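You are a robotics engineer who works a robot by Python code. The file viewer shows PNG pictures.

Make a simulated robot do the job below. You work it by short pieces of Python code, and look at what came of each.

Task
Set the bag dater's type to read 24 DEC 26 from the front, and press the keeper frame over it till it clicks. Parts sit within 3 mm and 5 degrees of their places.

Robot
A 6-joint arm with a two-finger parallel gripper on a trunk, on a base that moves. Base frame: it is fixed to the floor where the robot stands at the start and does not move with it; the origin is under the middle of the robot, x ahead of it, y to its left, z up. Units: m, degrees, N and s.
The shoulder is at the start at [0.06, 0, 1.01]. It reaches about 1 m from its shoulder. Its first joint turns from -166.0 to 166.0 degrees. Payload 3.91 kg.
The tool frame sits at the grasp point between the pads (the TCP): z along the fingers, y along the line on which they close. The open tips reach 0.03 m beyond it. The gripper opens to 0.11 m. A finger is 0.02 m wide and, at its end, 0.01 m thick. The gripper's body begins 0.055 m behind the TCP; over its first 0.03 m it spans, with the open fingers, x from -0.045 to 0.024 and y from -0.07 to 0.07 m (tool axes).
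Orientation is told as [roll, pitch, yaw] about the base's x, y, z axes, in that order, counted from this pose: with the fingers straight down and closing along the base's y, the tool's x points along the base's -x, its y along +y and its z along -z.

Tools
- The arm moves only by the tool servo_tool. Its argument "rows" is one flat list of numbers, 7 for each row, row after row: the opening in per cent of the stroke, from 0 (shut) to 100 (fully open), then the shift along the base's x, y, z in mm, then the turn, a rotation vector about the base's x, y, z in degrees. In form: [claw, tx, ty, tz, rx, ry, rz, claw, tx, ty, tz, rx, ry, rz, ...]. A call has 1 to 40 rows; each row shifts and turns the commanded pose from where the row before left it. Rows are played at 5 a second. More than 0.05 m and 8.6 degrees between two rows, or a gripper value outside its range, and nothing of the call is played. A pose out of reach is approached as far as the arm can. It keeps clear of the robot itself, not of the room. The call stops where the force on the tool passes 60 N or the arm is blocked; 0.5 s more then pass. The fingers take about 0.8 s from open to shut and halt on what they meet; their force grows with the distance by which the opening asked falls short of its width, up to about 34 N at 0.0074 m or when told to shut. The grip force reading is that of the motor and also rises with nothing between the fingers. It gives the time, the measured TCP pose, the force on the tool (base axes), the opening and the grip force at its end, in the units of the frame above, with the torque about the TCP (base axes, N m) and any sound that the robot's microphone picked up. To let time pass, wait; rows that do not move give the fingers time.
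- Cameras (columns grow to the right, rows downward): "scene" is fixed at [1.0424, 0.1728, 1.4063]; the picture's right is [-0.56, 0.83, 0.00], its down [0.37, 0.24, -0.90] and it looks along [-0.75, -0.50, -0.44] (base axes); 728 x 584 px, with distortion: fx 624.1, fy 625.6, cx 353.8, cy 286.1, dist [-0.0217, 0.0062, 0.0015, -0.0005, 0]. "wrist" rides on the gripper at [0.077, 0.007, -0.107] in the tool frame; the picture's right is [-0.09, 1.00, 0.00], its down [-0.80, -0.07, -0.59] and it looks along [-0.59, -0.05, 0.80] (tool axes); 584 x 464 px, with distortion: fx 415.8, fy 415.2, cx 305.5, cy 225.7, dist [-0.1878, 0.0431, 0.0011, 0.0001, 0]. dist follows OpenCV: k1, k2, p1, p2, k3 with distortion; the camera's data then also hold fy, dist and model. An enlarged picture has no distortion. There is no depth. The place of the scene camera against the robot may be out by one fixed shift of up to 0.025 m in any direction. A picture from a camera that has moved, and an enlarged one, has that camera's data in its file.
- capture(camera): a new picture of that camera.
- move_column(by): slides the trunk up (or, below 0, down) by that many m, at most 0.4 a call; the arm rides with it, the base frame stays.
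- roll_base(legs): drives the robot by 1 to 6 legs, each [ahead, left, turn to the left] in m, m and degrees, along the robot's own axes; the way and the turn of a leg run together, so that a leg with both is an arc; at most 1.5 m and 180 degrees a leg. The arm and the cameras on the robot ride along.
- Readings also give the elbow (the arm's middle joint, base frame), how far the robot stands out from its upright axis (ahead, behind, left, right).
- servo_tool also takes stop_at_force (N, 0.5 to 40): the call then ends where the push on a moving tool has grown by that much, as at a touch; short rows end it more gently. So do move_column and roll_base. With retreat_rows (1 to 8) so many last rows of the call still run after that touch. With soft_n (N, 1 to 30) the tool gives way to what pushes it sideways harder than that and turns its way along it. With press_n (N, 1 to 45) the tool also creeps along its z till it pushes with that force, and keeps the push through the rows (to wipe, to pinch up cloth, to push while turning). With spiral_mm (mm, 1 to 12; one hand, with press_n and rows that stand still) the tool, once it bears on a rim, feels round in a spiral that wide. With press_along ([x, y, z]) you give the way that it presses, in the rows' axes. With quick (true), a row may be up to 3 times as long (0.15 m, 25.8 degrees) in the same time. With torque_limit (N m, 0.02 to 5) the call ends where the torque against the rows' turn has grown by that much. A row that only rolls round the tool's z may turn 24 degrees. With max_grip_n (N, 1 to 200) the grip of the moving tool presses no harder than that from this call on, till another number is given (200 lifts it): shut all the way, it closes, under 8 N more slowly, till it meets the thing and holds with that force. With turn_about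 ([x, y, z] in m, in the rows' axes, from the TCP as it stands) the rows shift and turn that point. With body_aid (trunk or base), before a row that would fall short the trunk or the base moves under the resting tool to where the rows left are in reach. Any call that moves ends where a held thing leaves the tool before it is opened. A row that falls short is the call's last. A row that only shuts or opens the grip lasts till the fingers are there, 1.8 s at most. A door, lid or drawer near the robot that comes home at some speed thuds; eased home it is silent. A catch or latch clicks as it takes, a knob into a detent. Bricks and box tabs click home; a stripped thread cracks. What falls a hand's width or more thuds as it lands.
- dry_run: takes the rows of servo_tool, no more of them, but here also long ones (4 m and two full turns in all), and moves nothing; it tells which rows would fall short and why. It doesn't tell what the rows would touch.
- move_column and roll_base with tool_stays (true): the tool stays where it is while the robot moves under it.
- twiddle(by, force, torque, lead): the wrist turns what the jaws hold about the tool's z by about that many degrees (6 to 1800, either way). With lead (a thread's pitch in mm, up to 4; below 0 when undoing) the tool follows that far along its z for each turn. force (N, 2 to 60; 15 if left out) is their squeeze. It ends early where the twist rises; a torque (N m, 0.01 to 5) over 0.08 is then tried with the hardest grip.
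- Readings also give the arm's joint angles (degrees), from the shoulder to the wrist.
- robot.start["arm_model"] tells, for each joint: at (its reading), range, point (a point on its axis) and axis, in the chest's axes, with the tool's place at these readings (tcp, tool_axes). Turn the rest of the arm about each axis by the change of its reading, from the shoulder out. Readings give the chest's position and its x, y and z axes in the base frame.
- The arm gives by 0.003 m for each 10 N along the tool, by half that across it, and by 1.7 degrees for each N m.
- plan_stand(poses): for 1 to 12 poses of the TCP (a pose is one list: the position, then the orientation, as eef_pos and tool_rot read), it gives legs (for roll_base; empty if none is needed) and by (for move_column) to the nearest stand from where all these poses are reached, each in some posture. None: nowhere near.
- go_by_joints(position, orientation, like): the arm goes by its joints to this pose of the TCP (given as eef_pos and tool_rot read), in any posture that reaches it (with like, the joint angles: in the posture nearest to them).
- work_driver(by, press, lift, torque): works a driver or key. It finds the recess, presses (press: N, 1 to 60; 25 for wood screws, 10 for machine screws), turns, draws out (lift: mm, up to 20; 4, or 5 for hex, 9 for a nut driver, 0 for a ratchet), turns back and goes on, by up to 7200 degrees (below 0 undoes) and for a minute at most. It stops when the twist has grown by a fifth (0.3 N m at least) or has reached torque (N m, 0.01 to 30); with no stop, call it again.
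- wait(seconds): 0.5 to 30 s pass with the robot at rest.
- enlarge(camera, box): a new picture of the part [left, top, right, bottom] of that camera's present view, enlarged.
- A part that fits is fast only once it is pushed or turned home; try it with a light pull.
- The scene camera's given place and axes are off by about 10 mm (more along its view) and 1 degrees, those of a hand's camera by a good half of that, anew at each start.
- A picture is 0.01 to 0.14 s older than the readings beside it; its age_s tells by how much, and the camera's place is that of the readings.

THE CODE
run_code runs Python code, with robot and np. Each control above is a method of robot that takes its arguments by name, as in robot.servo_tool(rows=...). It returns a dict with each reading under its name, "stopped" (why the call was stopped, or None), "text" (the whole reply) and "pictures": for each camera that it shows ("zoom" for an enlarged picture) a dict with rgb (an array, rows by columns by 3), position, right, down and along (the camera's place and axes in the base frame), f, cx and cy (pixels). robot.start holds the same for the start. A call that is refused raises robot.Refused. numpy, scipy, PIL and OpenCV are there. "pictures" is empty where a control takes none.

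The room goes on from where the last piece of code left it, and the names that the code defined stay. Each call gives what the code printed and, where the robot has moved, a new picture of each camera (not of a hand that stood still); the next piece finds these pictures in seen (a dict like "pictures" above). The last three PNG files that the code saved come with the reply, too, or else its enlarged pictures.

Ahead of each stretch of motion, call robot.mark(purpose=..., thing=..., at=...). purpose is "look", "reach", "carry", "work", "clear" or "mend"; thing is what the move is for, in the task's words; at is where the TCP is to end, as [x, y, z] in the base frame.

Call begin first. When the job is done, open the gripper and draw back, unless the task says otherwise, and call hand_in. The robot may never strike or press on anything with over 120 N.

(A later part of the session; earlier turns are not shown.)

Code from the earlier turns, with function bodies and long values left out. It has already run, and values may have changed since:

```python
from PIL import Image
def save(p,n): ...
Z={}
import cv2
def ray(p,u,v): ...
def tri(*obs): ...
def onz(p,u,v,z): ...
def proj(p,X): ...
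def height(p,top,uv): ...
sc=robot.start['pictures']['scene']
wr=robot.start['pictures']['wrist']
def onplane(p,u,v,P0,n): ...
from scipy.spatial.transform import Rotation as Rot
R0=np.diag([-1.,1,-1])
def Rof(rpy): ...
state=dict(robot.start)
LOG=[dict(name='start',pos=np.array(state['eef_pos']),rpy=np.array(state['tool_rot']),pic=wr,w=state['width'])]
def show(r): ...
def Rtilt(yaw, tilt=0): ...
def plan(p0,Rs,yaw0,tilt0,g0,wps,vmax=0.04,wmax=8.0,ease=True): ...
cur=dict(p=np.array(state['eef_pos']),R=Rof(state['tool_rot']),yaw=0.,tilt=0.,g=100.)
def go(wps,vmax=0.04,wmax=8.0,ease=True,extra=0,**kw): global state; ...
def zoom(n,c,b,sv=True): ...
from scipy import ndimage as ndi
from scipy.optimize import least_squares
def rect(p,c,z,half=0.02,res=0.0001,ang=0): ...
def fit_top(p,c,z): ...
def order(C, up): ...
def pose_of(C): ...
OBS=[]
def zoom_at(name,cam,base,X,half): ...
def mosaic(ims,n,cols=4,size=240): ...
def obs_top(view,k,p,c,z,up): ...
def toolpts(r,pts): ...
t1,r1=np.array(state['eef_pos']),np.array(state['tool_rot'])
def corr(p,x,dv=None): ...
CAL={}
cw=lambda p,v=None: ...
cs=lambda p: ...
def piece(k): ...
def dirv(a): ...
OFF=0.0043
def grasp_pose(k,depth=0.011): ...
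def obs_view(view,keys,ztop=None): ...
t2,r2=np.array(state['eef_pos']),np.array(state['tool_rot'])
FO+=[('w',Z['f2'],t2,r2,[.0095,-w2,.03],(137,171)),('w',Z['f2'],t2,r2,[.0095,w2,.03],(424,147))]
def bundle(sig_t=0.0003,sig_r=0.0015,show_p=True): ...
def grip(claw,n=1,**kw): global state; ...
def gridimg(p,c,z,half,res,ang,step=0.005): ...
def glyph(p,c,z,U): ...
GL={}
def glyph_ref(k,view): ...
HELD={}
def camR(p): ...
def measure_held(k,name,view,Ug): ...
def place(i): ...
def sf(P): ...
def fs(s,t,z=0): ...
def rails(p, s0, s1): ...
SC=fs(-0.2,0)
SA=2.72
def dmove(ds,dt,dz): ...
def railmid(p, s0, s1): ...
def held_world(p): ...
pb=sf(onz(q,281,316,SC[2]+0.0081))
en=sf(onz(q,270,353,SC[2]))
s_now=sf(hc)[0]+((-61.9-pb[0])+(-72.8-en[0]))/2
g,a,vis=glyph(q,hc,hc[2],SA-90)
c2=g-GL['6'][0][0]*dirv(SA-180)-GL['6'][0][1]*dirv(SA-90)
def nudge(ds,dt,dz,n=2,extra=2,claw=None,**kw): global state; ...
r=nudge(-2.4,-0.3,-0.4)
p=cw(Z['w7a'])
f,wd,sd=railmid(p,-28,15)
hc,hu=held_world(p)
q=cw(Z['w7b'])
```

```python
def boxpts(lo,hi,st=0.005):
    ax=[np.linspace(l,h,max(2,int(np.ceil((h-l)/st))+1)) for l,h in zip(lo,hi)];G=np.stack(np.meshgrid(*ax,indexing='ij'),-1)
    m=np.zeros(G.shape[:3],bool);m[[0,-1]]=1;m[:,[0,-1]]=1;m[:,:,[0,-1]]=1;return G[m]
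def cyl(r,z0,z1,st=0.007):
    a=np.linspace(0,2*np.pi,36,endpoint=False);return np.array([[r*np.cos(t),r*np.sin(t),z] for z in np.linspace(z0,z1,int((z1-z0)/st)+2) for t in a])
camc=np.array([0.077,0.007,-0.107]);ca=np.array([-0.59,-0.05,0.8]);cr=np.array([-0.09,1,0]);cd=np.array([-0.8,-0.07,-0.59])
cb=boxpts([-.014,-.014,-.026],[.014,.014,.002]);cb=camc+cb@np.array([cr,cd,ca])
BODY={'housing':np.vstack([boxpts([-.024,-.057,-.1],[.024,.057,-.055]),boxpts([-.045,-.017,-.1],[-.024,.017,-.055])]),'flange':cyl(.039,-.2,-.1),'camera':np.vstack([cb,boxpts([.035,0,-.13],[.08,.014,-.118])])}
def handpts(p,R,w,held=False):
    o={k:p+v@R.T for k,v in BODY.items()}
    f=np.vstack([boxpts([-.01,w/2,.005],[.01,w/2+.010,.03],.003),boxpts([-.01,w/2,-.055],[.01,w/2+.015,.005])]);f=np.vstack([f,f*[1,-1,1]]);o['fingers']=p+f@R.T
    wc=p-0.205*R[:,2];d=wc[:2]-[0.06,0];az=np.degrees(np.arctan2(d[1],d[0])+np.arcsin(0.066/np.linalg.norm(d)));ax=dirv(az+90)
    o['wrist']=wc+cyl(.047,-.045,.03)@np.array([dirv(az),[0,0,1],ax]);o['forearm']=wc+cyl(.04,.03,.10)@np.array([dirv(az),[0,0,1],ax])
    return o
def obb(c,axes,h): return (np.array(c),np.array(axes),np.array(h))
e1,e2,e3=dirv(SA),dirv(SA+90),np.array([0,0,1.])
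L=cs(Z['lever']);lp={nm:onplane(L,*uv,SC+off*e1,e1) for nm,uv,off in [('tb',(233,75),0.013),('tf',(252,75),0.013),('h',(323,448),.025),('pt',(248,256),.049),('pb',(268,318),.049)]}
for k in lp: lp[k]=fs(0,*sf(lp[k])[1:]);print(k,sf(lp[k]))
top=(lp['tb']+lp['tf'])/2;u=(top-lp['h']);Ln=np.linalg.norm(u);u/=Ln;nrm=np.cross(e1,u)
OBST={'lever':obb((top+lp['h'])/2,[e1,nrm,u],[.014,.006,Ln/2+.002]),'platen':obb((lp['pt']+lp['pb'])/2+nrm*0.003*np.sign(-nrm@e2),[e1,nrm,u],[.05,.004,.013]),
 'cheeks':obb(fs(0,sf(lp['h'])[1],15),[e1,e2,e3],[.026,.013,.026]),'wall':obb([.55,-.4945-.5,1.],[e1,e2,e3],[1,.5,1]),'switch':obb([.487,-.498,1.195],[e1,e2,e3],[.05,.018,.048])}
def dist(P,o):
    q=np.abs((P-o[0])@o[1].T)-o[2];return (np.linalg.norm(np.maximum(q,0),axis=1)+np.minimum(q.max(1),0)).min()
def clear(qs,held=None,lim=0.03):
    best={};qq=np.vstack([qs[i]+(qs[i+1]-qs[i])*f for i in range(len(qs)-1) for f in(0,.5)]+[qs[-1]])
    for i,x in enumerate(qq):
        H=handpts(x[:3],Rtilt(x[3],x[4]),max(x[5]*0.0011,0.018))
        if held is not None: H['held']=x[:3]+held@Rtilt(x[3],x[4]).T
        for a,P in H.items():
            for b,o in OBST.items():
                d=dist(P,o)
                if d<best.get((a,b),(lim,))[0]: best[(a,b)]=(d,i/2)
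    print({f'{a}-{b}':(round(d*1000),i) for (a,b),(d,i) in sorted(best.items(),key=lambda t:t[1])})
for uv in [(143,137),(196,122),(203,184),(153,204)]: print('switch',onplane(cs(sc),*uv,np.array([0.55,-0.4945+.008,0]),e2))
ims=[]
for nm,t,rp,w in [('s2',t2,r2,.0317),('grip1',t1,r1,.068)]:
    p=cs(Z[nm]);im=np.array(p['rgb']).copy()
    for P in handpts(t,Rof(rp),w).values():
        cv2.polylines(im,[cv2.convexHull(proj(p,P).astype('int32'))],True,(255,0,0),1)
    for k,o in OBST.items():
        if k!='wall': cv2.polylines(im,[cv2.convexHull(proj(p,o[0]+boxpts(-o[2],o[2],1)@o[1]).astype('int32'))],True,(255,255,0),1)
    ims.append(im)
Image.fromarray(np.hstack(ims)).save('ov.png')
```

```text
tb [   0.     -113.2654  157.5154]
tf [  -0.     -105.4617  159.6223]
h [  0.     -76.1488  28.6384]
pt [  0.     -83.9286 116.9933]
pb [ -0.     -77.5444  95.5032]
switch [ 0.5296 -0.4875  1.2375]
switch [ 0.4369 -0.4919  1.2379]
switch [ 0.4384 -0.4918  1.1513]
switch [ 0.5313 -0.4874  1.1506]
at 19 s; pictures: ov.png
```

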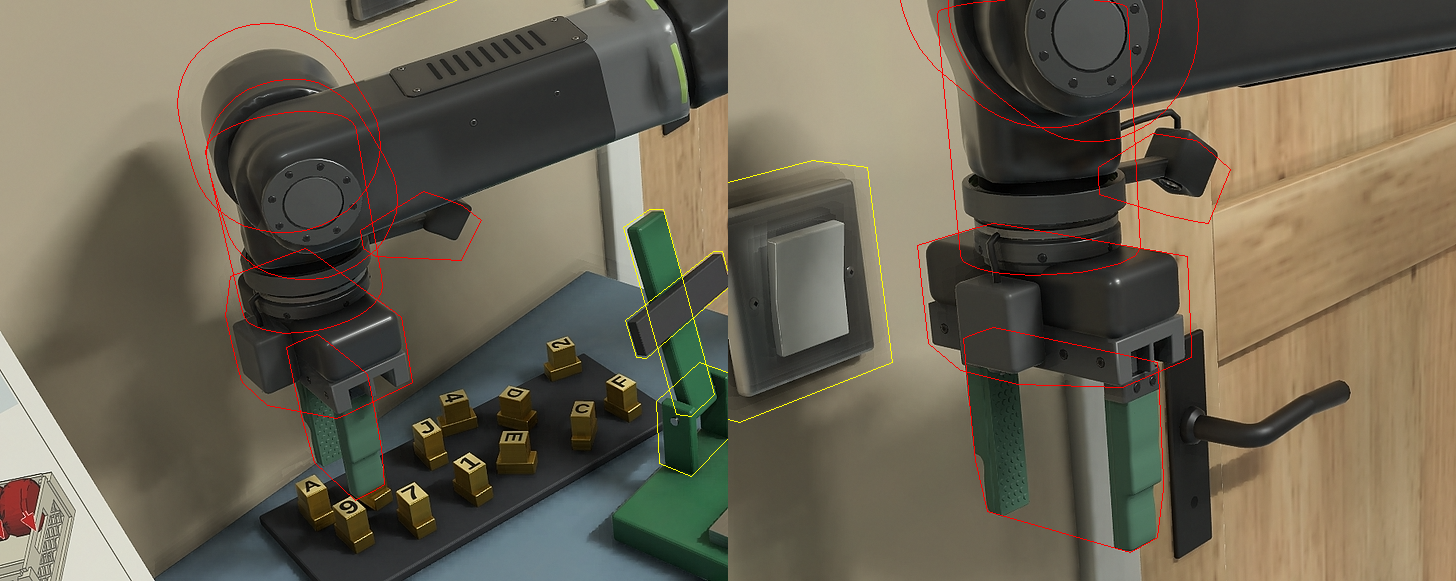

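```python
for k,yaws in [('2a',[-4.7,-184.7]),('2b',[-115.4]),('C',[-60,120]),('E',[33.6,-146.4]),('D',[12.8,-167.2]),('4',[-119.3,60.7])]:
    g,U=grasp_pose(k)
    for y in yaws:
        print(k,y,end=' ');clear(np.array([[*g,y,0,26],[*(g+[0,0,.036]),y,0,26]]))
g,U=grasp_pose('C');c,_=piece('C')
for tl in [15,20,25,-20]:
    R=Rtilt(-60,tl);tip=c+dirv(U+90)*0.0035+[0,0,-0.009];p=tip-0.03*R[:,2];print(tl,R[:,2],p,end=' ');clear(np.array([[*p,-60,tl,26],[*(p-0.036*R[:,2]),-60,tl,26]]))
```

```text
2a -4.7 {'wrist-wall': (4, 0.0), 'housing-wall': (8, 0.0), 'flange-wall': (29, 0.0)}
2a -184.7 {'wrist-wall': (4, 0.0), 'housing-wall': (8, 0.0), 'flange-wall': (29, 0.0)}
2b -115.4 {'wrist-switch': (8, 1.0), 'camera-lever': (13, 0.5), 'wrist-wall': (25, 0.0)}
C -60 {'camera-lever': (-6, 0.0), 'camera-platen': (0, 0.0), 'flange-lever': (11, 0.5), 'housing-lever': (23, 1.0), 'housing-platen': (29, 1.0), 'wrist-lever': (29, 0.0)}
C 120 {'housing-lever': (2, 1.0), 'flange-lever': (11, 0.5), 'housing-platen': (27, 1.0), 'wrist-lever': (29, 0.0)}
E 33.6 {'housing-lever': (27, 1.0)}
E -146.4 {'housing-lever': (27, 1.0)}
D 12.8 {'wrist-switch': (16, 1.0)}
D -167.2 {'wrist-switch': (16, 1.0)}
4 -119.3 {'wrist-switch': (-7, 0.5), 'wrist-wall': (-5, 0.0), 'flange-switch': (8, 1.0), 'housing-wall': (9, 0.0), 'flange-wall': (20, 0.0)}
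4 60.7 {'camera-wall': (-32, 0.0), 'wrist-switch': (-7, 0.5), 'wrist-wall': (-5, 0.0), 'flange-switch': (8, 1.0), 'housing-wall': (9, 0.0), 'flange-wall': (20, 0.0)}
15 [-0.1294  0.2241 -0.9659] [ 0.5048 -0.3542  0.9047] {'camera-lever': (-5, 0.0), 'wrist-switch': (12, 1.0), 'wrist-wall': (22, 1.0), 'camera-platen': (29, 0.0)}
20 [-0.171   0.2962 -0.9397] [ 0.5061 -0.3564  0.9039] {'wrist-wall': (2, 1.0), 'camera-lever': (3, 0.0), 'wrist-switch': (4, 1.0)}
25 [-0.2113  0.366  -0.9063] [ 0.5073 -0.3585  0.9029] {'wrist-wall': (-18, 1.0), 'wrist-switch': (-5, 1.0), 'flange-wall': (13, 1.0), 'camera-lever': (18, 0.0)}
-20 [ 0.171  -0.2962 -0.9397] [ 0.4958 -0.3386  0.9039] {'housing-lever': (-6, 1.0), 'housing-platen': (-4, 0.0), 'flange-platen': (-3, 0.0), 'flange-lever': (-1, 0.0), 'camera-platen': (0, 0.0), 'camera-lever': (5, 0.0), 'wrist-lever': (7, 0.0), 'fingers-lever': (7, 1.0), 'fingers-platen': (18, 1.0), 'housing-cheeks': (27, 0.0)}
at 19 s; pictures: none, as the robot has not moved
```

```python
zoom('cas','scene',[235,150,335,330]);Image.fromarray(np.array(wr['rgb'])[90:290,130:330]).resize((800,800),Image.BICUBIC).save('casw.png')
zoom('wrs','scene',[320,190,470,340])
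```

```text
at 19 s; pictures: cas.png, casw.png, wrs.png
```

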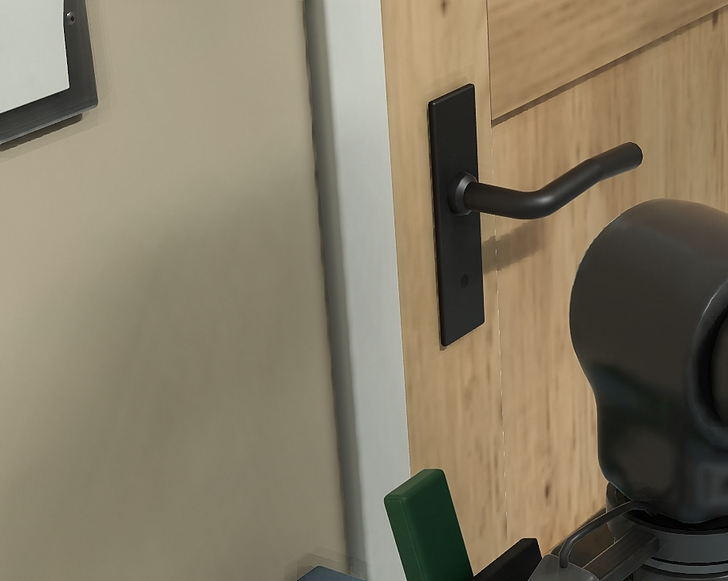

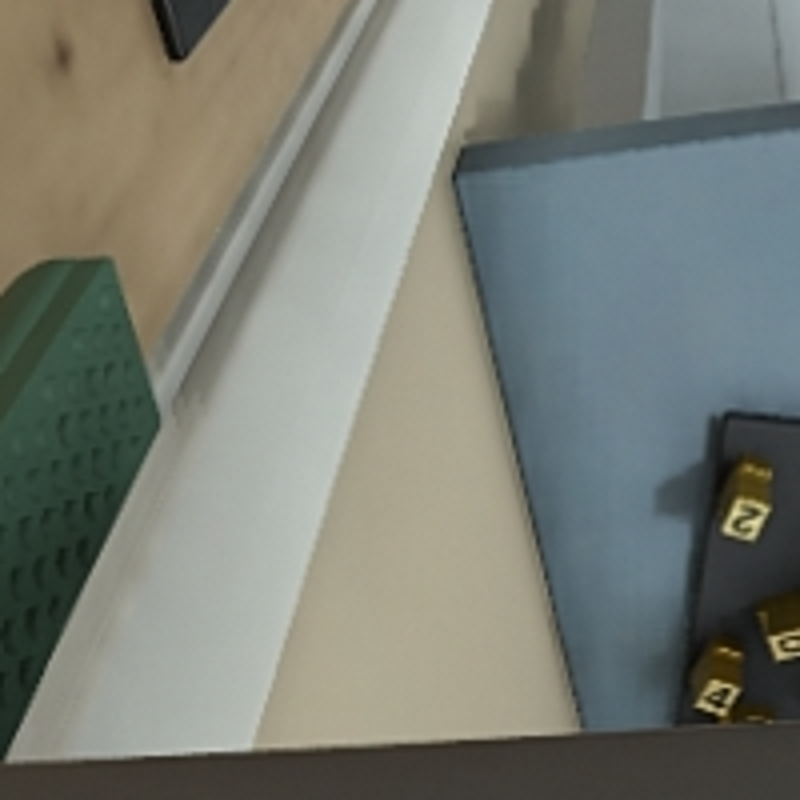

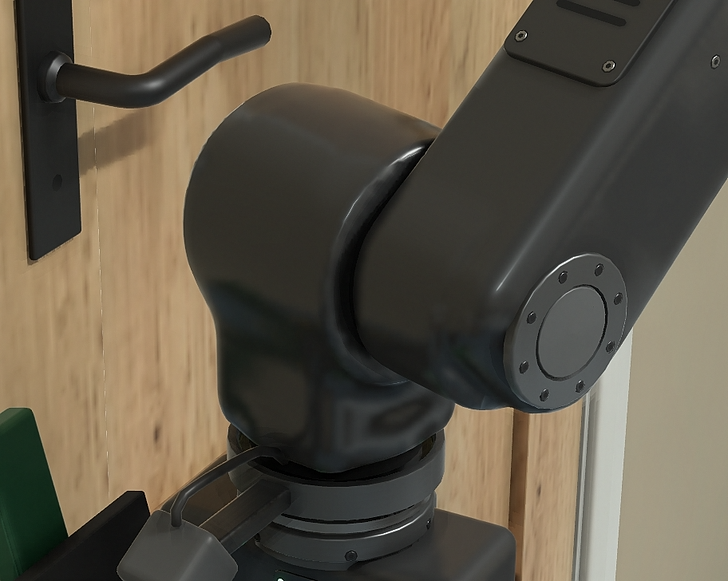

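```python
def ray2(p,u,v): o,d=ray(p,u,v);return o[:2],d[:2]/np.linalg.norm(d[:2])
w0c=cw(wr,'w0');Cz=cs(Z['cas'])
for wuv in [(255,748),(360,400),(490,5)]:
    o1,d1=ray2(w0c,130+wuv[0]/4-.4,90+wuv[1]/4-.4);o2,d2=ray2(Cz,341,250);t=np.linalg.solve(np.c_[d1,-d2],o2-o1);E=np.r_[o1+t[0]*d1,1.]
    J=onplane(Cz,322,250,E,e1);print('edge',E,'junction',J,'behind table edge mm',(np.array([.55,-.4945,1])-J)@e2*1000)
print('table edge',onz(w0c,130+456/4,90+178/4,0.855),onz(w0c,130+582/4,90+728/4,0.855),onz(cs(Z['lever']),153,156,0.855))
ims=[]
for nm,t,rp in [('s2',t2,r2),('wrs',np.array(state['eef_pos']),state['tool_rot'])]:
    p=cs(Z[nm]);im=np.array(p['rgb']).copy();wc=t-0.205*Rof(rp)[:,2];d=wc[:2]-[0.06,0];az=np.degrees(np.arctan2(d[1],d[0])+np.arcsin(0.066/np.linalg.norm(d)))
    for r_,a_,col in [(.041,-.035,(255,0,0)),(.038,-.028,(0,255,0))]:
        P=wc+cyl(r_,a_,.03)@np.array([dirv(az),[0,0,1],dirv(az+90)]);cv2.polylines(im,[cv2.convexHull(proj(p,P).astype('int32'))],True,col,1)
    ims.append(im)
Image.fromarray(np.hstack(ims)).save('ov.png')
```

```text
edge [ 0.2744 -0.5035  1.    ] junction [ 0.2751 -0.5163  1.0258] behind table edge mm 8.776077204362277
edge [ 0.2742 -0.5037  1.    ] junction [ 0.2748 -0.5165  1.0257] behind table edge mm 8.963392088243365
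edge [ 0.2744 -0.5036  1.    ] junction [ 0.275  -0.5164  1.0257] behind table edge mm 8.856744819674153
table edge [ 0.3032 -0.5079  0.855 ] [ 0.5794 -0.4972  0.855 ] [ 0.3137 -0.5027  0.855 ]
at 19 s; pictures: ov.png
```

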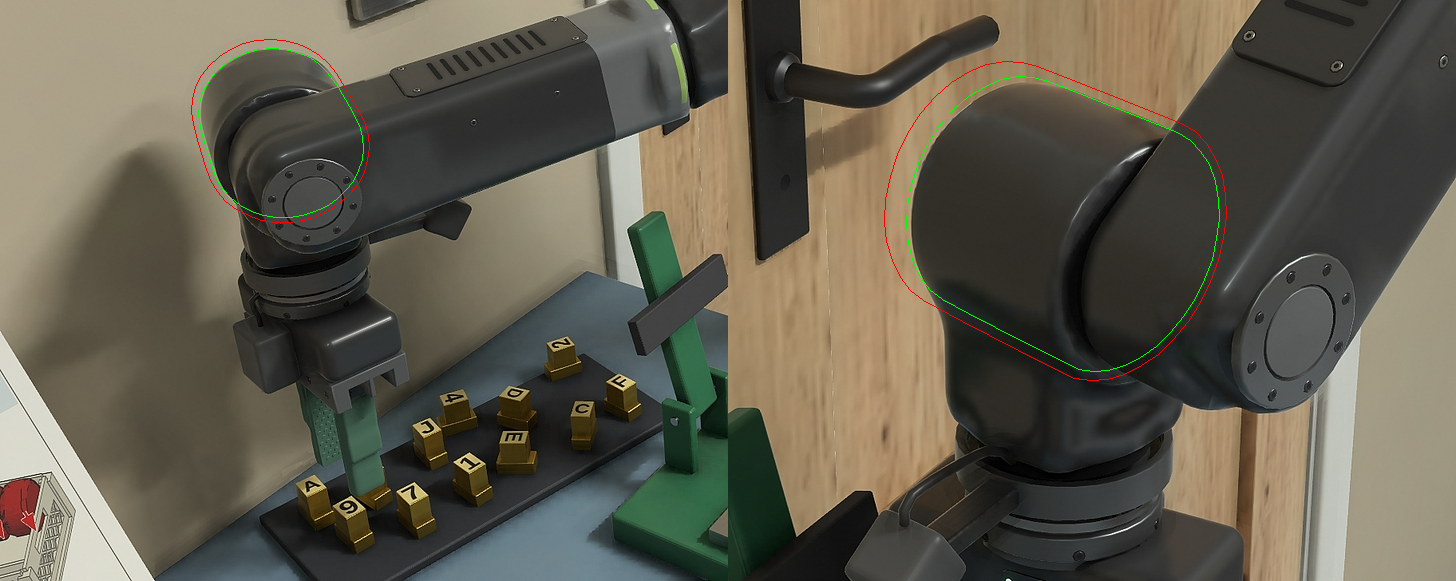

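```python
OBST['wall']=obb([.55,-.4995-.5,1.],[e1,e2,e3],[1,.5,1]);OBST['switch']=obb([.478,-.504,1.19],[e1,e2,e3],[.052,.018,.048])
def handpts(p,R,w,held=False):
    o={k:p+v@R.T for k,v in BODY.items()}
    f=np.vstack([boxpts([-.01,w/2,.005],[.01,w/2+.010,.03],.003),boxpts([-.01,w/2,-.055],[.01,w/2+.015,.005])]);f=np.vstack([f,f*[1,-1,1]]);o['fingers']=p+f@R.T
    wc=p-0.205*R[:,2];d=wc[:2]-[0.06,0];az=np.degrees(np.arctan2(d[1],d[0])+np.arcsin(0.066/np.linalg.norm(d)));ax=dirv(az+90)
    o['wrist']=wc+cyl(.040,-.031,.03)@np.array([dirv(az),[0,0,1],ax]);o['forearm']=wc+cyl(.04,.03,.10)@np.array([dirv(az),[0,0,1],ax])
    return o
def test(wps,held=None,g=None,**kw):
    rows,qs=plan(cur['p'],cur['R'],cur['yaw'],cur['tilt'],cur['g'] if g is None else g,wps,**kw);print(len(rows),'rows');clear(qs,held);return rows,qs
g2,U=grasp_pose('2a');y2=U+90-360;print(g2,y2)
p0=cur['p'].copy()
wps=[(p0+[0.002,0,0.028],SA-180,0,25.5),([0.535,-0.182,0.975],-178,0,25.5),([0.615,-0.25,0.985],-180,0,25.5),([0.623,-0.385,0.975],-183,0,25.5),(g2+[0,0.002,0.036],y2,0,25.5)]
rows,qs=test(wps,g=25.5);print(qs[:,:4].round(3).tolist())
```

```text
[ 0.6208 -0.4228  0.9038] -184.6795171436229
13 rows
{'housing-wall': (15, 12.0), 'housing-platen': (20, 0.0), 'wrist-wall': (27, 12.0)}
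[[0.437, -0.187, 0.931, -177.28], [0.449, -0.186, 0.955, -177.327], [0.485, -0.184, 0.966, -177.561], [0.523, -0.182, 0.973, -177.869], [0.56, -0.189, 0.979, -178.368], [0.59, -0.211, 0.983, -179.008], [0.613, -0.242, 0.985, -179.79], [0.618, -0.28, 0.984, -180.662], [0.621, -0.318, 0.983, -181.399], [0.623, -0.356, 0.979, -182.2], [0.623, -0.393, 0.971, -183.312], [0.622, -0.413, 0.951, -184.242], [0.621, -0.421, 0.94, -184.68]]
at 19 s; pictures: none, as the robot has not moved
```

```python
robot.mark(purpose='clear',thing='type 6',at=(p0+[0,0,0.028]).tolist())
r=grip(25.5)
robot.mark(purpose='reach',thing='type 2',at=g2.tolist())
r=go(wps,vmax=0.035,extra=2)
```

```text
{'time': 20.0, 'eef_pos': [0.4361, -0.1874, 0.9169], 'tool_rot': [-0.1, -0.2, -177.3], 'contact_force': [-0.1, -0.1, -1.0], 'wrist_torque': [0.01, 0.02, -0.03], 'width': 0.0284, 'grasp_force': 0.1, 'joint angles': [17.5, 31.6, 0.0, 100.9, 0.0, 47.7, 159.8], 'stopped': None}
{'time': 23.5, 'eef_pos': [0.6201, -0.4206, 0.9392], 'tool_rot': [-0.1, -0.1, 175.5], 'contact_force': [-0.2, 0.8, 0.7], 'wrist_torque': [-0.02, -0.01, -0.02], 'width': 0.0284, 'grasp_force': 0.1, 'joint angles': [31.5, 60.9, 0.0, 40.1, -0.1, 79.1, 152.9], 'stopped': None}
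err mm [-0.7135  0.2259 -0.5548] deg [0.1077 0.0917 0.1794]
at 24 s; pictures: scene, wrist
```

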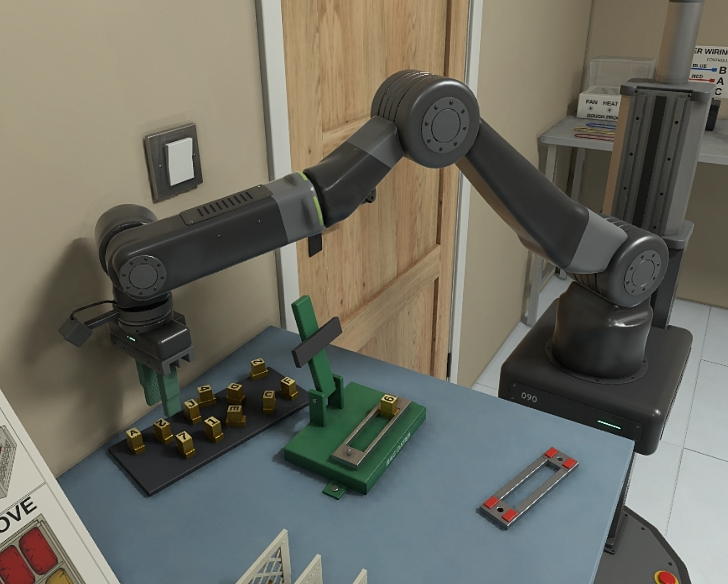

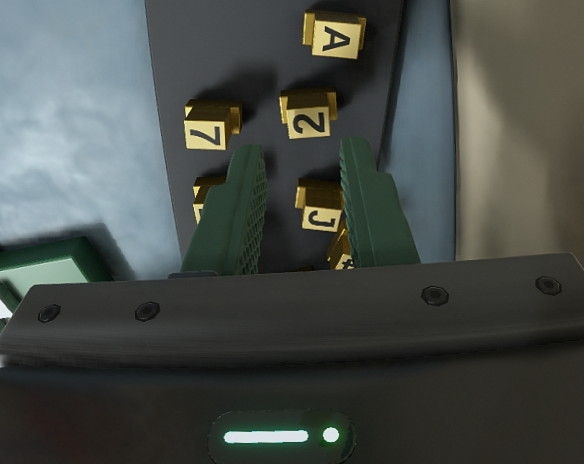

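```python
zoom('s8','scene',[350,370,440,445]);zoom('f8','wrist',[215,60,395,235])
obs_view('w8',['2a'])
```

```text
w8 2a [ 0.6258 -0.4237  0.8848] 85.2916 13.0557 17.3663 was [ 0.6251 -0.4232  0.8848] 85.3
at 24 s; pictures: s8.png, f8.png, w8m.png
```

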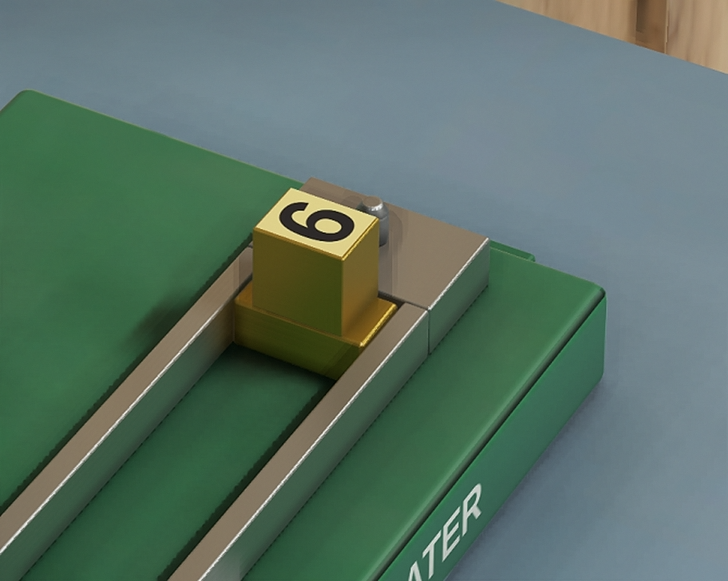

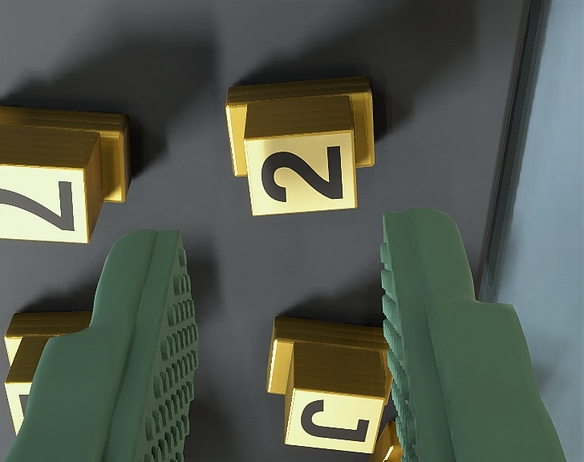

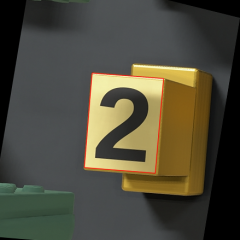

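```python
Rs0=Rof(LOG[0]['rpy']);c_t=Rs0.T@(wr['position']-LOG[0]['pos']);A_t=Rs0.T@camR(wr);print(c_t,A_t.T)
def toolpose(p):
    U_,_,Vt=np.linalg.svd(camR(p)@A_t.T);R=U_@Vt;return np.array(p['position'])-R@c_t,R
def rpy_of(R): return Rot.from_matrix(R@R0).as_euler('xyz',degrees=True)
for n in ['fl1','f2','h6','w4a','w5a','w6a','w7a','f8']:
    t,R=toolpose(Z[n]);print(n,(t-Z[n]['tcp'])*1000,rpy_of(R)-Z[n]['rpy']);Z[n]['tcp']=t
w8=0.0284/2+0.0005
FO+=[('w',Z['f8'],None,None,[.0095,-w8,.03],(180,231)),('w',Z['f8'],None,None,[.0095,w8,.03],(384,213))]
FO=[(c,p,toolpose(p)[0],rpy_of(toolpose(p)[1]),tp_,uv) if c=='w' else (c,p,t,r_,tp_,uv) for c,p,t,r_,tp_,uv in FO]
obs_view('w8',['A','7','J'])
for v,p,uv in [('w4',Z['w4b'],(308,344)),('w5',Z['w5b'],(281,316)),('w6',Z['w6b'],(287,358)),('sc',Z['slot'],(500,73))]: OBS.append((v,'S.pinB',p,np.array(uv,float)))
OBS+=[('w4','S.o3',Z['w4b'],np.array([185.,381])),('sc','S.o3',Z['slot'],np.array([597.,102]))]
bundle(0.0006,0.002)
```

```text
[ 0.0777  0.0066 -0.1063] [[-0.0889  0.996   0.002 ]
 [-0.8003 -0.0703 -0.5955]
 [-0.5931 -0.0546  0.8033]]
fl1 [1.0019 0.01   0.084 ] [0.2765 0.0746 0.0336]
f2 [-0.026  -0.371   0.8701] [-0.0093  0.1752  0.1653]
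h6 [0.0491 1.9946 0.1595] [0.1202 0.0383 0.0846]
w4a [ 2.3577  1.6754 -1.1562] [0.2145 0.1273 0.0806]
w5a [ 0.7063 -0.4119  0.7012] [0.2707 0.1539 0.1169]
w6a [-1.3156 -0.0877  0.1156] [0.2401 0.1376 0.077 ]
w7a [-1.1196  0.9726 -0.7823] [0.2104 0.0384 0.1466]
f8 [-0.7601  0.151  -0.0279] [ 0.213  -0.0018  0.1852]
w8 A [ 0.6586 -0.44    0.8848] -103.8904 13.0206 17.4057 was [ 0.658  -0.4395  0.8848] -104.1
w8 7 [ 0.628  -0.3785  0.8848] -103.0605 13.1599 17.3641 was [ 0.6271 -0.3778  0.8848] -102.7
w8 J [ 0.5747 -0.422   0.8847] -107.095 13.0473 17.4299 was [ 0.5739 -0.4214  0.8847] -106.7
wrist [ 1.5367  4.7198 -3.2044] [-0.234  -0.0094 -0.0375] sd [0.3445 0.3251 0.3892]
scene [  3.0813 -19.8582  14.7213] [-0.7588 -0.5922  0.7259]
pt sd [0.7234 0.3429 0.8653] 1
w1 rms mm 0.12 [-0.16 -0.14 -0.02] [-0.11  0.05  0.02]
sc rms mm 0.15  
w0 rms mm 0.14 [ 0.1  -0.01  0.21] [ 0.11 -0.03 -0.03]
w2 rms mm 0.1 [-0.47  0.51  0.01] [ 0.02  0.01 -0.01]
w3 rms mm 0.1 [-0.2  -0.41  0.31] [-0.01  0.   -0.01]
w8 rms mm 0.11 [0.02 0.12 0.06] [0.03 0.01 0.02]
w4 rms mm 0.11 [-0.45 -0.72  0.37] [-0.02  0.03  0.02]
w5 rms mm 0.09 [-0.15  0.69  0.12] [ 0.02  0.01 -0.01]
w6 rms mm 0.09 [ 0.48  0.46 -0.35] [ 0.01 -0.01 -0.01]
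fw rms mm 0.28  [ 0.5  0.1  0.4 -0.2 -0.4 -0.   0.2  0.1  0.  -0.   0.4 -0.  -0.6  0.2  0.2 -0.1 -0.3  0.1]
fs rms mm 0.44  [ 1.  -0.5  0.2 -0.4  0.5 -0.4  0.  -0.3  0.2  0.  -0.5 -0. ]
6 [ 0.6586 -0.4018  0.8849] 78.8976 13.0637 17.0217
2a [ 0.6254 -0.4234  0.8849] 85.3581 13.0631 17.1285
C [ 0.4994 -0.3448  0.8848] -149.9145 13.4714 17.5722
E [ 0.549  -0.363   0.8849] 123.6335 13.3703 17.6266
D [ 0.5119 -0.3981  0.8849] 102.8124 13.1219 17.6818
4 [ 0.539  -0.4317  0.8848] 150.7593 13.5513 17.3361
2b [ 0.4458 -0.4131  0.8849] -25.3409 13.1846 17.1596
slot [ 0.4741 -0.1845  0.882 ] 2.817475678930086 0.0984774475442549
at 24 s; pictures: w8m.png
```

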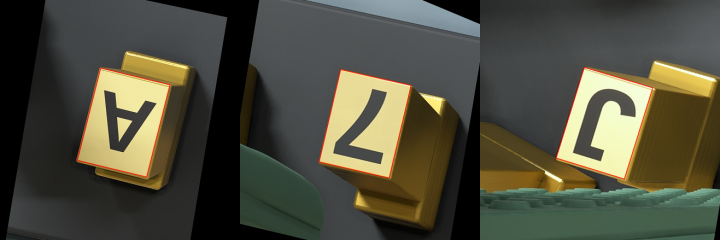

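```python
ZT=0.8849
def grasp_delta(k,view,depth=0.0105):
    c,U=piece(k);p=cw(Z[view+k],view);C,_=fit_top(p,c,ZT);c,U,_,_=pose_of(order(C,U))
    t,R=toolpose(Z[view+k]);dv=CAL['dv'].get(view,np.zeros(6));t=t+dv[:3]
    d=c+OFF*dirv(U+90)+[0,0,0.03-depth]-t
    d[2]=0.5*d[2]+0.5*(ZT+0.03-depth-cur['p'][2])
    print('delta mm',d*1000,'U',U,'tool yaw',rpy_of(R));return d,U
d,U=grasp_delta('2a','w8')
r=go([(cur['p']+d*[1,1,0.45],y2,0,25.5),(cur['p']+d,y2,0,25.5)],vmax=0.012)
if not r['stopped']: r=grip(0,1,max_grip_n=20)
```

```text
delta mm [  1.6959  -2.7531 -35.0943] U 85.37544357035749 tool yaw [  0.113   -0.1018 175.6852]
{'time': 25.0, 'eef_pos': [0.6209, -0.4238, 0.9054], 'tool_rot': [-0.1, -0.1, 175.5], 'contact_force': [0.2, -0.1, 0.1], 'wrist_torque': [0.0, -0.01, 0.01], 'width': 0.0284, 'grasp_force': 0.0, 'joint angles': [31.7, 63.3, 0.0, 40.9, -0.1, 75.9, 152.7], 'stopped': None}
err mm [-1.6094 -0.221   0.7395] deg [0.1077 0.0917 0.1794]
{'time': 25.9, 'eef_pos': [0.6209, -0.4239, 0.9052], 'tool_rot': [-0.1, -0.4, 175.2], 'contact_force': [0.4, -0.1, 1.2], 'wrist_torque': [-0.04, -0.01, 0.02], 'width': 0.0172, 'grasp_force': 19.0, 'joint angles': [31.7, 63.4, 0.0, 40.7, -0.1, 76.1, 153.3], 'stopped': None}
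at 26 s; pictures: scene, wrist
```

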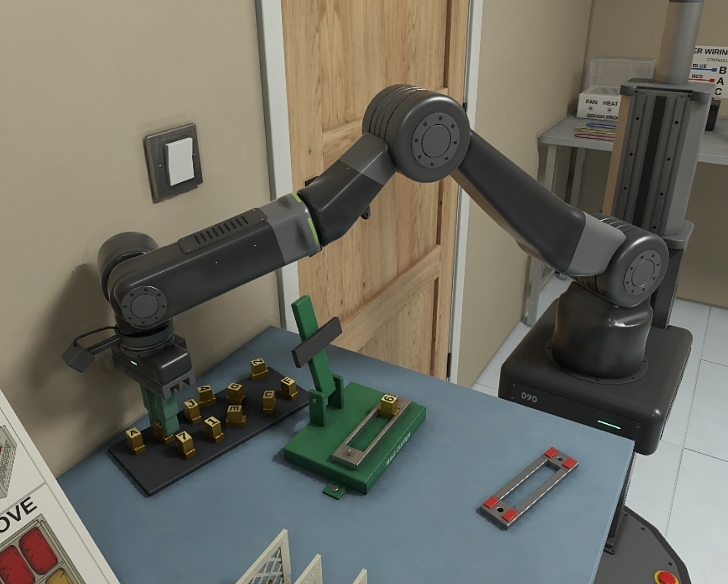

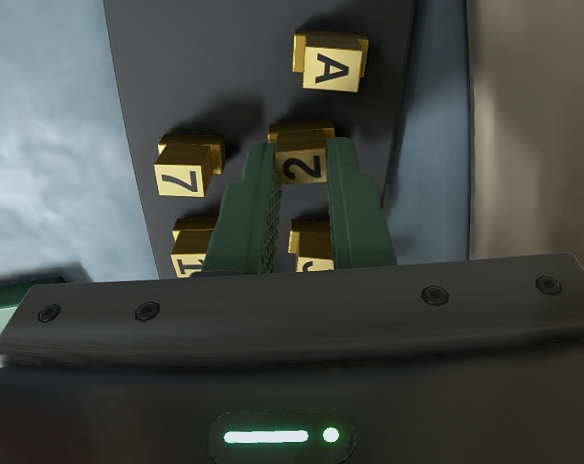

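```python
def refine_view(view,sig_t=0.0007,sig_r=0.0015):
    obs=[o for o in OBS if o[0]==view and o[1] in CAL['X']]
    for o in obs: o[2]['tcp']=toolpose(o[2])[0]
    def res(dv):
        out=[dv[:3]/sig_t,dv[3:]/sig_r]
        for o in obs:
            q=corr(o[2],CAL['w'],dv);Xp=CAL['X'][o[1]];out.append((proj(q,Xp)[0]-o[3])/q['f']*np.linalg.norm(Xp-q['position'])/0.0002)
        return np.concatenate(out)
    CAL['dv'][view]=least_squares(res,np.zeros(6),x_scale=0.001).x;print('view',view,CAL['dv'][view][:3]*1000,np.degrees(CAL['dv'][view][3:]))
def hold(k,view,neigh):
    if neigh: obs_view(view,neigh);refine_view(view)
    p=zoom(view+'h','wrist',[245,115,365,215]);t,R=toolpose(p);p['tcp']=t
    _,U=piece(k);ty=np.degrees(np.arctan2(R[1,1],R[0,1]));Ug=ty if np.cos(np.radians(ty-U))>0 else ty+180
    q=cw(p,view);c,_=piece(k);g,a,vis=glyph(q,c,ZT,Ug);c2=g-GL[k][0][0]*dirv(Ug-90)-GL[k][0][1]*dirv(Ug)
    A=camR(q);HELD.update(k=k,c=A.T@(c2-q['position']),up=A.T@dirv(Ug),z=A.T@np.array([0,0,1.]))
    HELD['tool']=R.T@(c2-t-CAL['dv'].get(view,np.zeros(6))[:3])
    print('held',k,'moved mm',(c2-c)*1000,'area',round(a,1),round(GL[k][1],1),'in tool mm',HELD['tool']*1000)
    Image.fromarray(vis).save('hv.png')
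hold('2a','w9',['A','7'])
X=CAL['X'];SC=np.mean([X['S.i%d'%i] for i in(1,2,3,4)],0)-0.0002*e1;print(SC,sf(X['S.pinA']),sf(X['S.pinB']))
def tcp_for(s,ztop,yaw,tilt=0): return fs(s,0,ztop)-Rtilt(yaw,tilt)@HELD['tool']
heldpts=lambda: HELD['tool']+boxpts([-.007,-.013,0],[.007,.013,.025])
p0=cur['p'].copy();hv=tcp_for(-24,30,SA);print(hv)
wps=[(p0+[0,0.004,0.045],y2+1,0,0),([0.632,-0.30,0.995],-115,0,0),([0.575,-0.182,0.99],-45,0,0),(hv+[0.03,0.002,0.022],0,0,0),(hv,SA,0,0)]
rows,qs=test(wps,heldpts());print(qs[:,:4].round(3).tolist())
```

```text
w9 A [ 0.6575 -0.4408  0.8849] -103.2942 13.0475 17.5383 was [ 0.6582 -0.4397  0.8849] -104.0
w9 7 [ 0.6268 -0.3792  0.8849] -103.0022 13.2293 17.3704 was [ 0.6274 -0.378   0.8849] -102.7
view w9 [ 0.6393  1.1301 -0.0296] [0.0306 0.0048 0.0212]
held 2a moved mm [-0.5819 -0.576   0.0337] area 64.8 63.9 in tool mm [ 3.8201 -0.0825 19.77  ]
[ 0.4739 -0.1845  0.882 ] [62.1164 -0.1822  8.1247] [-62.2389   0.0752   7.6594]
[ 0.4537 -0.1854  0.9318]
28 rows
{'housing-wall': (13, 0.0), 'housing-platen': (21, 27.0), 'wrist-wall': (24, 0.0)}
[[0.623, -0.423, 0.918, -184.584], [0.623, -0.42, 0.947, -183.891], [0.624, -0.405, 0.968, -176.88], [0.625, -0.391, 0.976, -169.22], [0.626, -0.378, 0.982, -161.559], [0.628, -0.365, 0.986, -153.899], [0.629, -0.352, 0.989, -146.239], [0.63, -0.339, 0.992, -138.578], [0.631, -0.327, 0.993, -130.918], [0.632, -0.314, 0.995, -123.257], [0.632, -0.301, 0.995, -115.597], [0.631, -0.287, 0.995, -107.937], [0.628, -0.271, 0.995, -100.276], [0.624, -0.254, 0.994, -92.616], [0.618, -0.237, 0.994, -84.956], [0.611, -0.22, 0.994, -77.295], [0.604, -0.206, 0.993, -69.635], [0.595, -0.194, 0.992, -61.974], [0.586, -0.186, 0.991, -54.314], [0.577, -0.182, 0.99, -46.654], [0.568, -0.182, 0.989, -38.993], [0.557, -0.182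, 0.986, -31.333], [0.546, -0.182, 0.982, -23.673], [0.532, -0.182, 0.977, -16.012], [0.515, -0.183, 0.969, -8.352], [0.488, -0.183, 0.956, -0.77], [0.464, -0.185, 0.94, 2.003], [0.454, -0.185, 0.932, 2.72]]
at 26 s; pictures: w9m.png, w9h.png, hv.png
```

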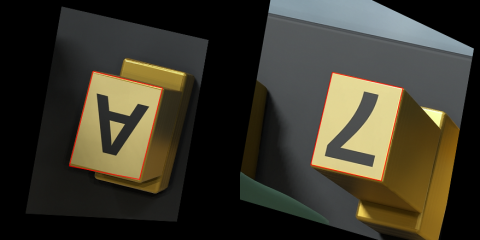

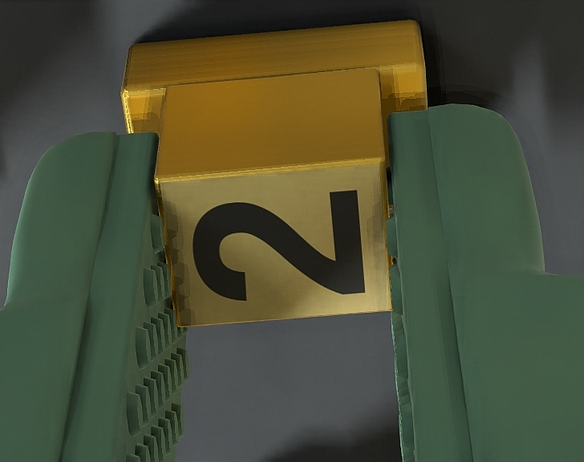

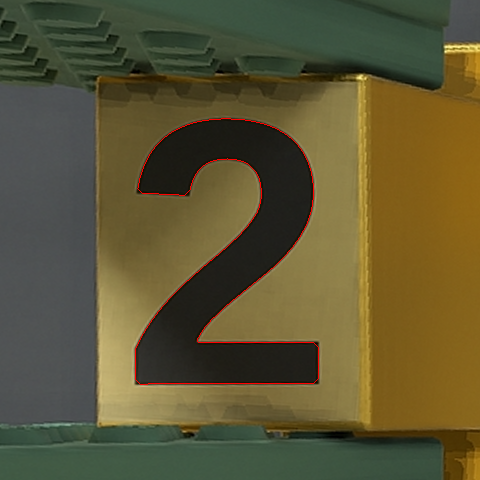

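```python
hv=tcp_for(-23,29.5,SA);wps[-2]=(hv+[0.03,0.002,0.022],0,0,0);wps[-1]=(hv,SA,0,0)
robot.mark(purpose='carry',thing='type 2',at=tcp_for(-28.35,15.3,SA).tolist())
r=go(wps,vmax=0.035,extra=2)
```

```text
{'time': 32.0, 'eef_pos': [0.4548, -0.1851, 0.9329], 'tool_rot': [0.1, 0.0, 2.7], 'contact_force': [0.0, 1.2, -0.1], 'wrist_torque': [-0.02, 0.0, 0.03], 'width': 0.0172, 'grasp_force': 19.4, 'joint angles': [16.5, 31.4, 0.0, 97.8, 0.1, 50.7, -19.3], 'stopped': None}
err mm [0.1033 0.2632 1.6353] deg [ 0.0999  0.0047 -0.02  ]
at 32 s; pictures: scene, wrist
```

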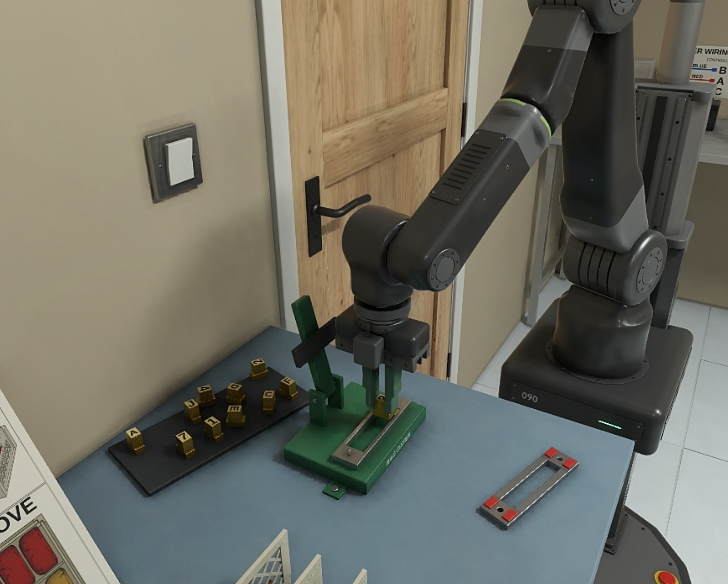

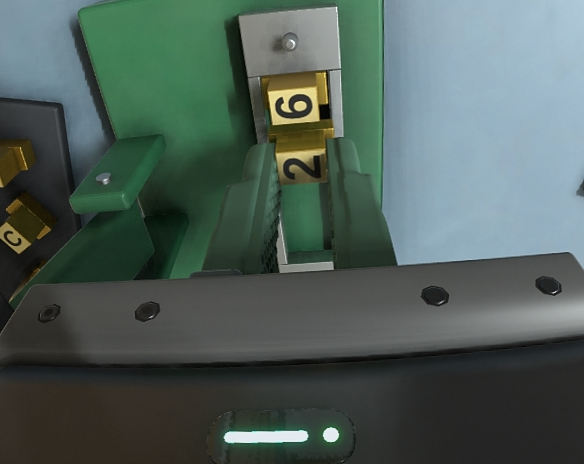

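```python
zoom('wAa','wrist',[215,0,395,150]);zoom('wAb','wrist',[235,110,375,280],False);zoom('sA','scene',[340,375,430,450])
p=cw(Z['wAa']);print('outer',railmid(p,-71,-36));hc,hu=held_world(p);print('held',sf(hc),hu+90-SA)
def placed(p,k,s,z=15.4):
    C,vis=fit_top(p,fs(s,0),SC[2]+z/1000);c,U,a,b=pose_of(order(C,SA-90));print('placed',k,sf(c),round(U+90-SA,2),round(a,2),round(b,2));return sf(c)
placed(p,'6',-41.4)
Image.fromarray(gridimg(p,fs(-52,0),SC[2],0.025,0.00007,SA)).save('g1.png')
```

```text
outer (array([-0.0063,  1.6029]), np.float64(37.84999999999785), np.float64(0.1990146762290382))
held [-24.1824   3.7473  28.5545] 0.01841373265106805
placed 6 [-42.5448   2.5225  15.4   ] 0.82 13.02 17.24
at 32 s; pictures: wAa.png, sA.png, g1.png
```

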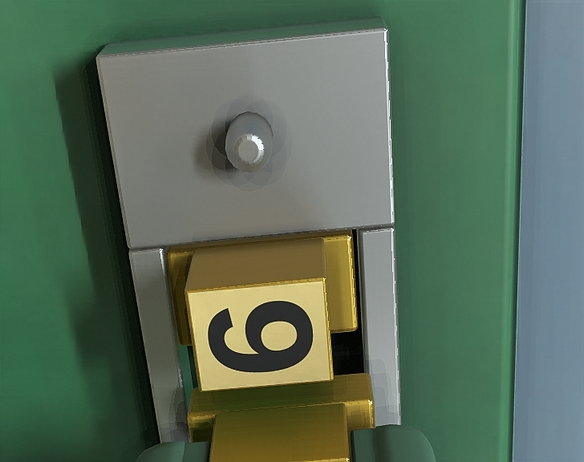

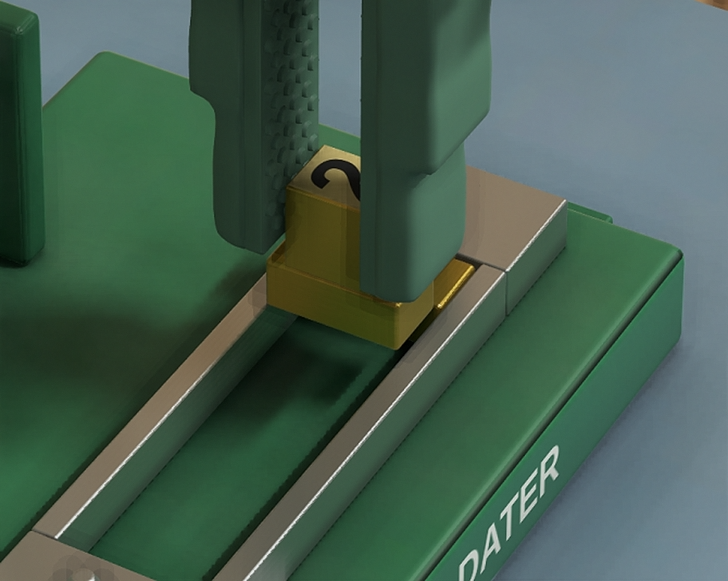

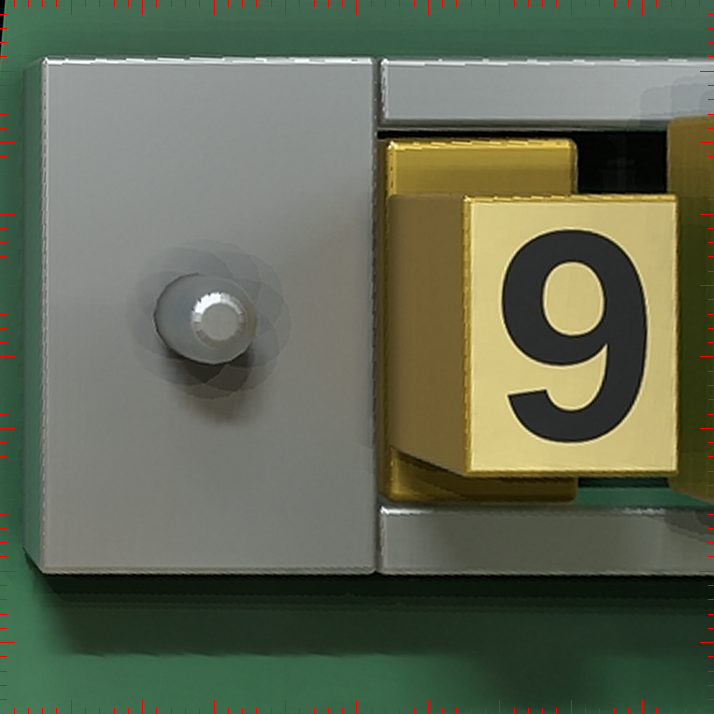

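```python
def edge_t(p,ss,t0,sign,win=1.6):
    im=ndi.gaussian_filter(np.asarray(p['rgb']).astype(float),(0.7,0.7,0));ts=t0+np.arange(-win,win,0.025);out=[]
    for s in ss:
        uv=proj(p,np.array([fs(s,t) for t in ts]));pr=ndi.map_coordinates(im[...,0],[uv[:,1],uv[:,0]],order=1,mode='nearest');d=np.gradient(ndi.gaussian_filter1d(np.log(pr+15),3))*-sign
        out.append(ts[np.argmax(d)])
    return np.array(out)
def edge_s(p,tt,s0,sign,win=2.5):
    im=ndi.gaussian_filter(np.asarray(p['rgb']).astype(float),(0.7,0.7,0));ss=s0+np.arange(-win,win,0.025);out=[]
    for t in tt:
        uv=proj(p,np.array([fs(s,t) for s in ss]));pr=ndi.gaussian_filter1d(ndi.map_coordinates(im[...,0],[uv[:,1],uv[:,0]],order=1,mode='nearest'),3)
        out.append(ss[np.argmin(pr)] if sign==0 else ss[np.argmax(np.gradient(np.log(pr+15))*-sign)])
    return np.array(out)
def slot_fix(pic,s0,s1,seam=None,verbose=True):
    """camera shifted so that the holder's outer edges (and a seam) fall on the slot model"""
    p=cw(pic);ss=np.linspace(s0,s1,21)
    for it,win in enumerate([4.,1.2,0.8]):
        a=edge_t(p,ss,-18.15,-1,win);b=edge_t(p,ss,18.15,1,win);m=(a+b)/2;wd=np.median(b-a);k=abs(m-np.median(m))<0.35
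        H=p['position'][2]-SC[2];dz=H*(36.3/wd-1)*(0.7 if it else 0) if it<2 and abs(wd-36.3)<0.8 else 0
        ds=0
        if seam is not None: ds=seam-np.median(edge_s(p,np.r_[np.linspace(-17,-14.5,6),np.linspace(14.5,17,6)],seam,0,3 if it==0 else 1))
        sl=np.polyfit(ss[k],m[k],1)[0]
        p=dict(p);p['position']=p['position']+(-np.median(m)*e2+ds*e1)/1000+dz*e3
    if verbose: print('fix: width',round(wd,2),'slope deg',round(np.degrees(sl),2),'inliers',k.sum(),'shift',sf(p['position'])-sf(cw(pic)['position']))
    return p
p=slot_fix(Z['wAa'],-70,-37,-49.3);hc,hu=held_world(p);h=sf(hc);print('held',h);placed(p,'6',-41.9)
r=nudge(-26-h[0],-h[1],26.8-h[2],n=2)
W=robot.capture(camera='wrist')['pictures']['wrist']
zoom('wBa','wrist',[215,0,395,150]);p=slot_fix(Z['wBa'],-70,-38,-49.3);hc,hu=held_world(p);h=sf(hc);print('held',h,hu+90-SA)
Image.fromarray(gridimg(p,fs(-50,0),SC[2],0.025,0.00007,SA)).save('g1.png')
```

```text
fix: width 36.25 slope deg -0.18 inliers 21 shift [ 1.1375 -2.825   0.3092]
held [-23.0449   0.9223  28.8637]
placed 6 [-41.2926  -0.322   15.4   ] 0.81 13.05 17.27
{'time': 32.9, 'eef_pos': [0.4521, -0.1857, 0.9304], 'tool_rot': [0.1, 0.0, 2.7], 'contact_force': [-0.7, -1.0, -0.9], 'wrist_torque': [0.02, 0.02, 0.0], 'width': 0.0172, 'grasp_force': 18.8, 'joint angles': [16.7, 31.4, 0.0, 98.3, 0.1, 50.2, -19.5], 'stopped': None}
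mean force [-0.31, -0.17, -0.62]
fix: width 36.32 slope deg -0.17 inliers 21 shift [-0.3625 -0.5125 -0.534 ]
held [-26.1069   0.5594  27.0977] 0.02156116145965692
at 33 s; pictures: scene, wrist, wBa.png, g1.png
```

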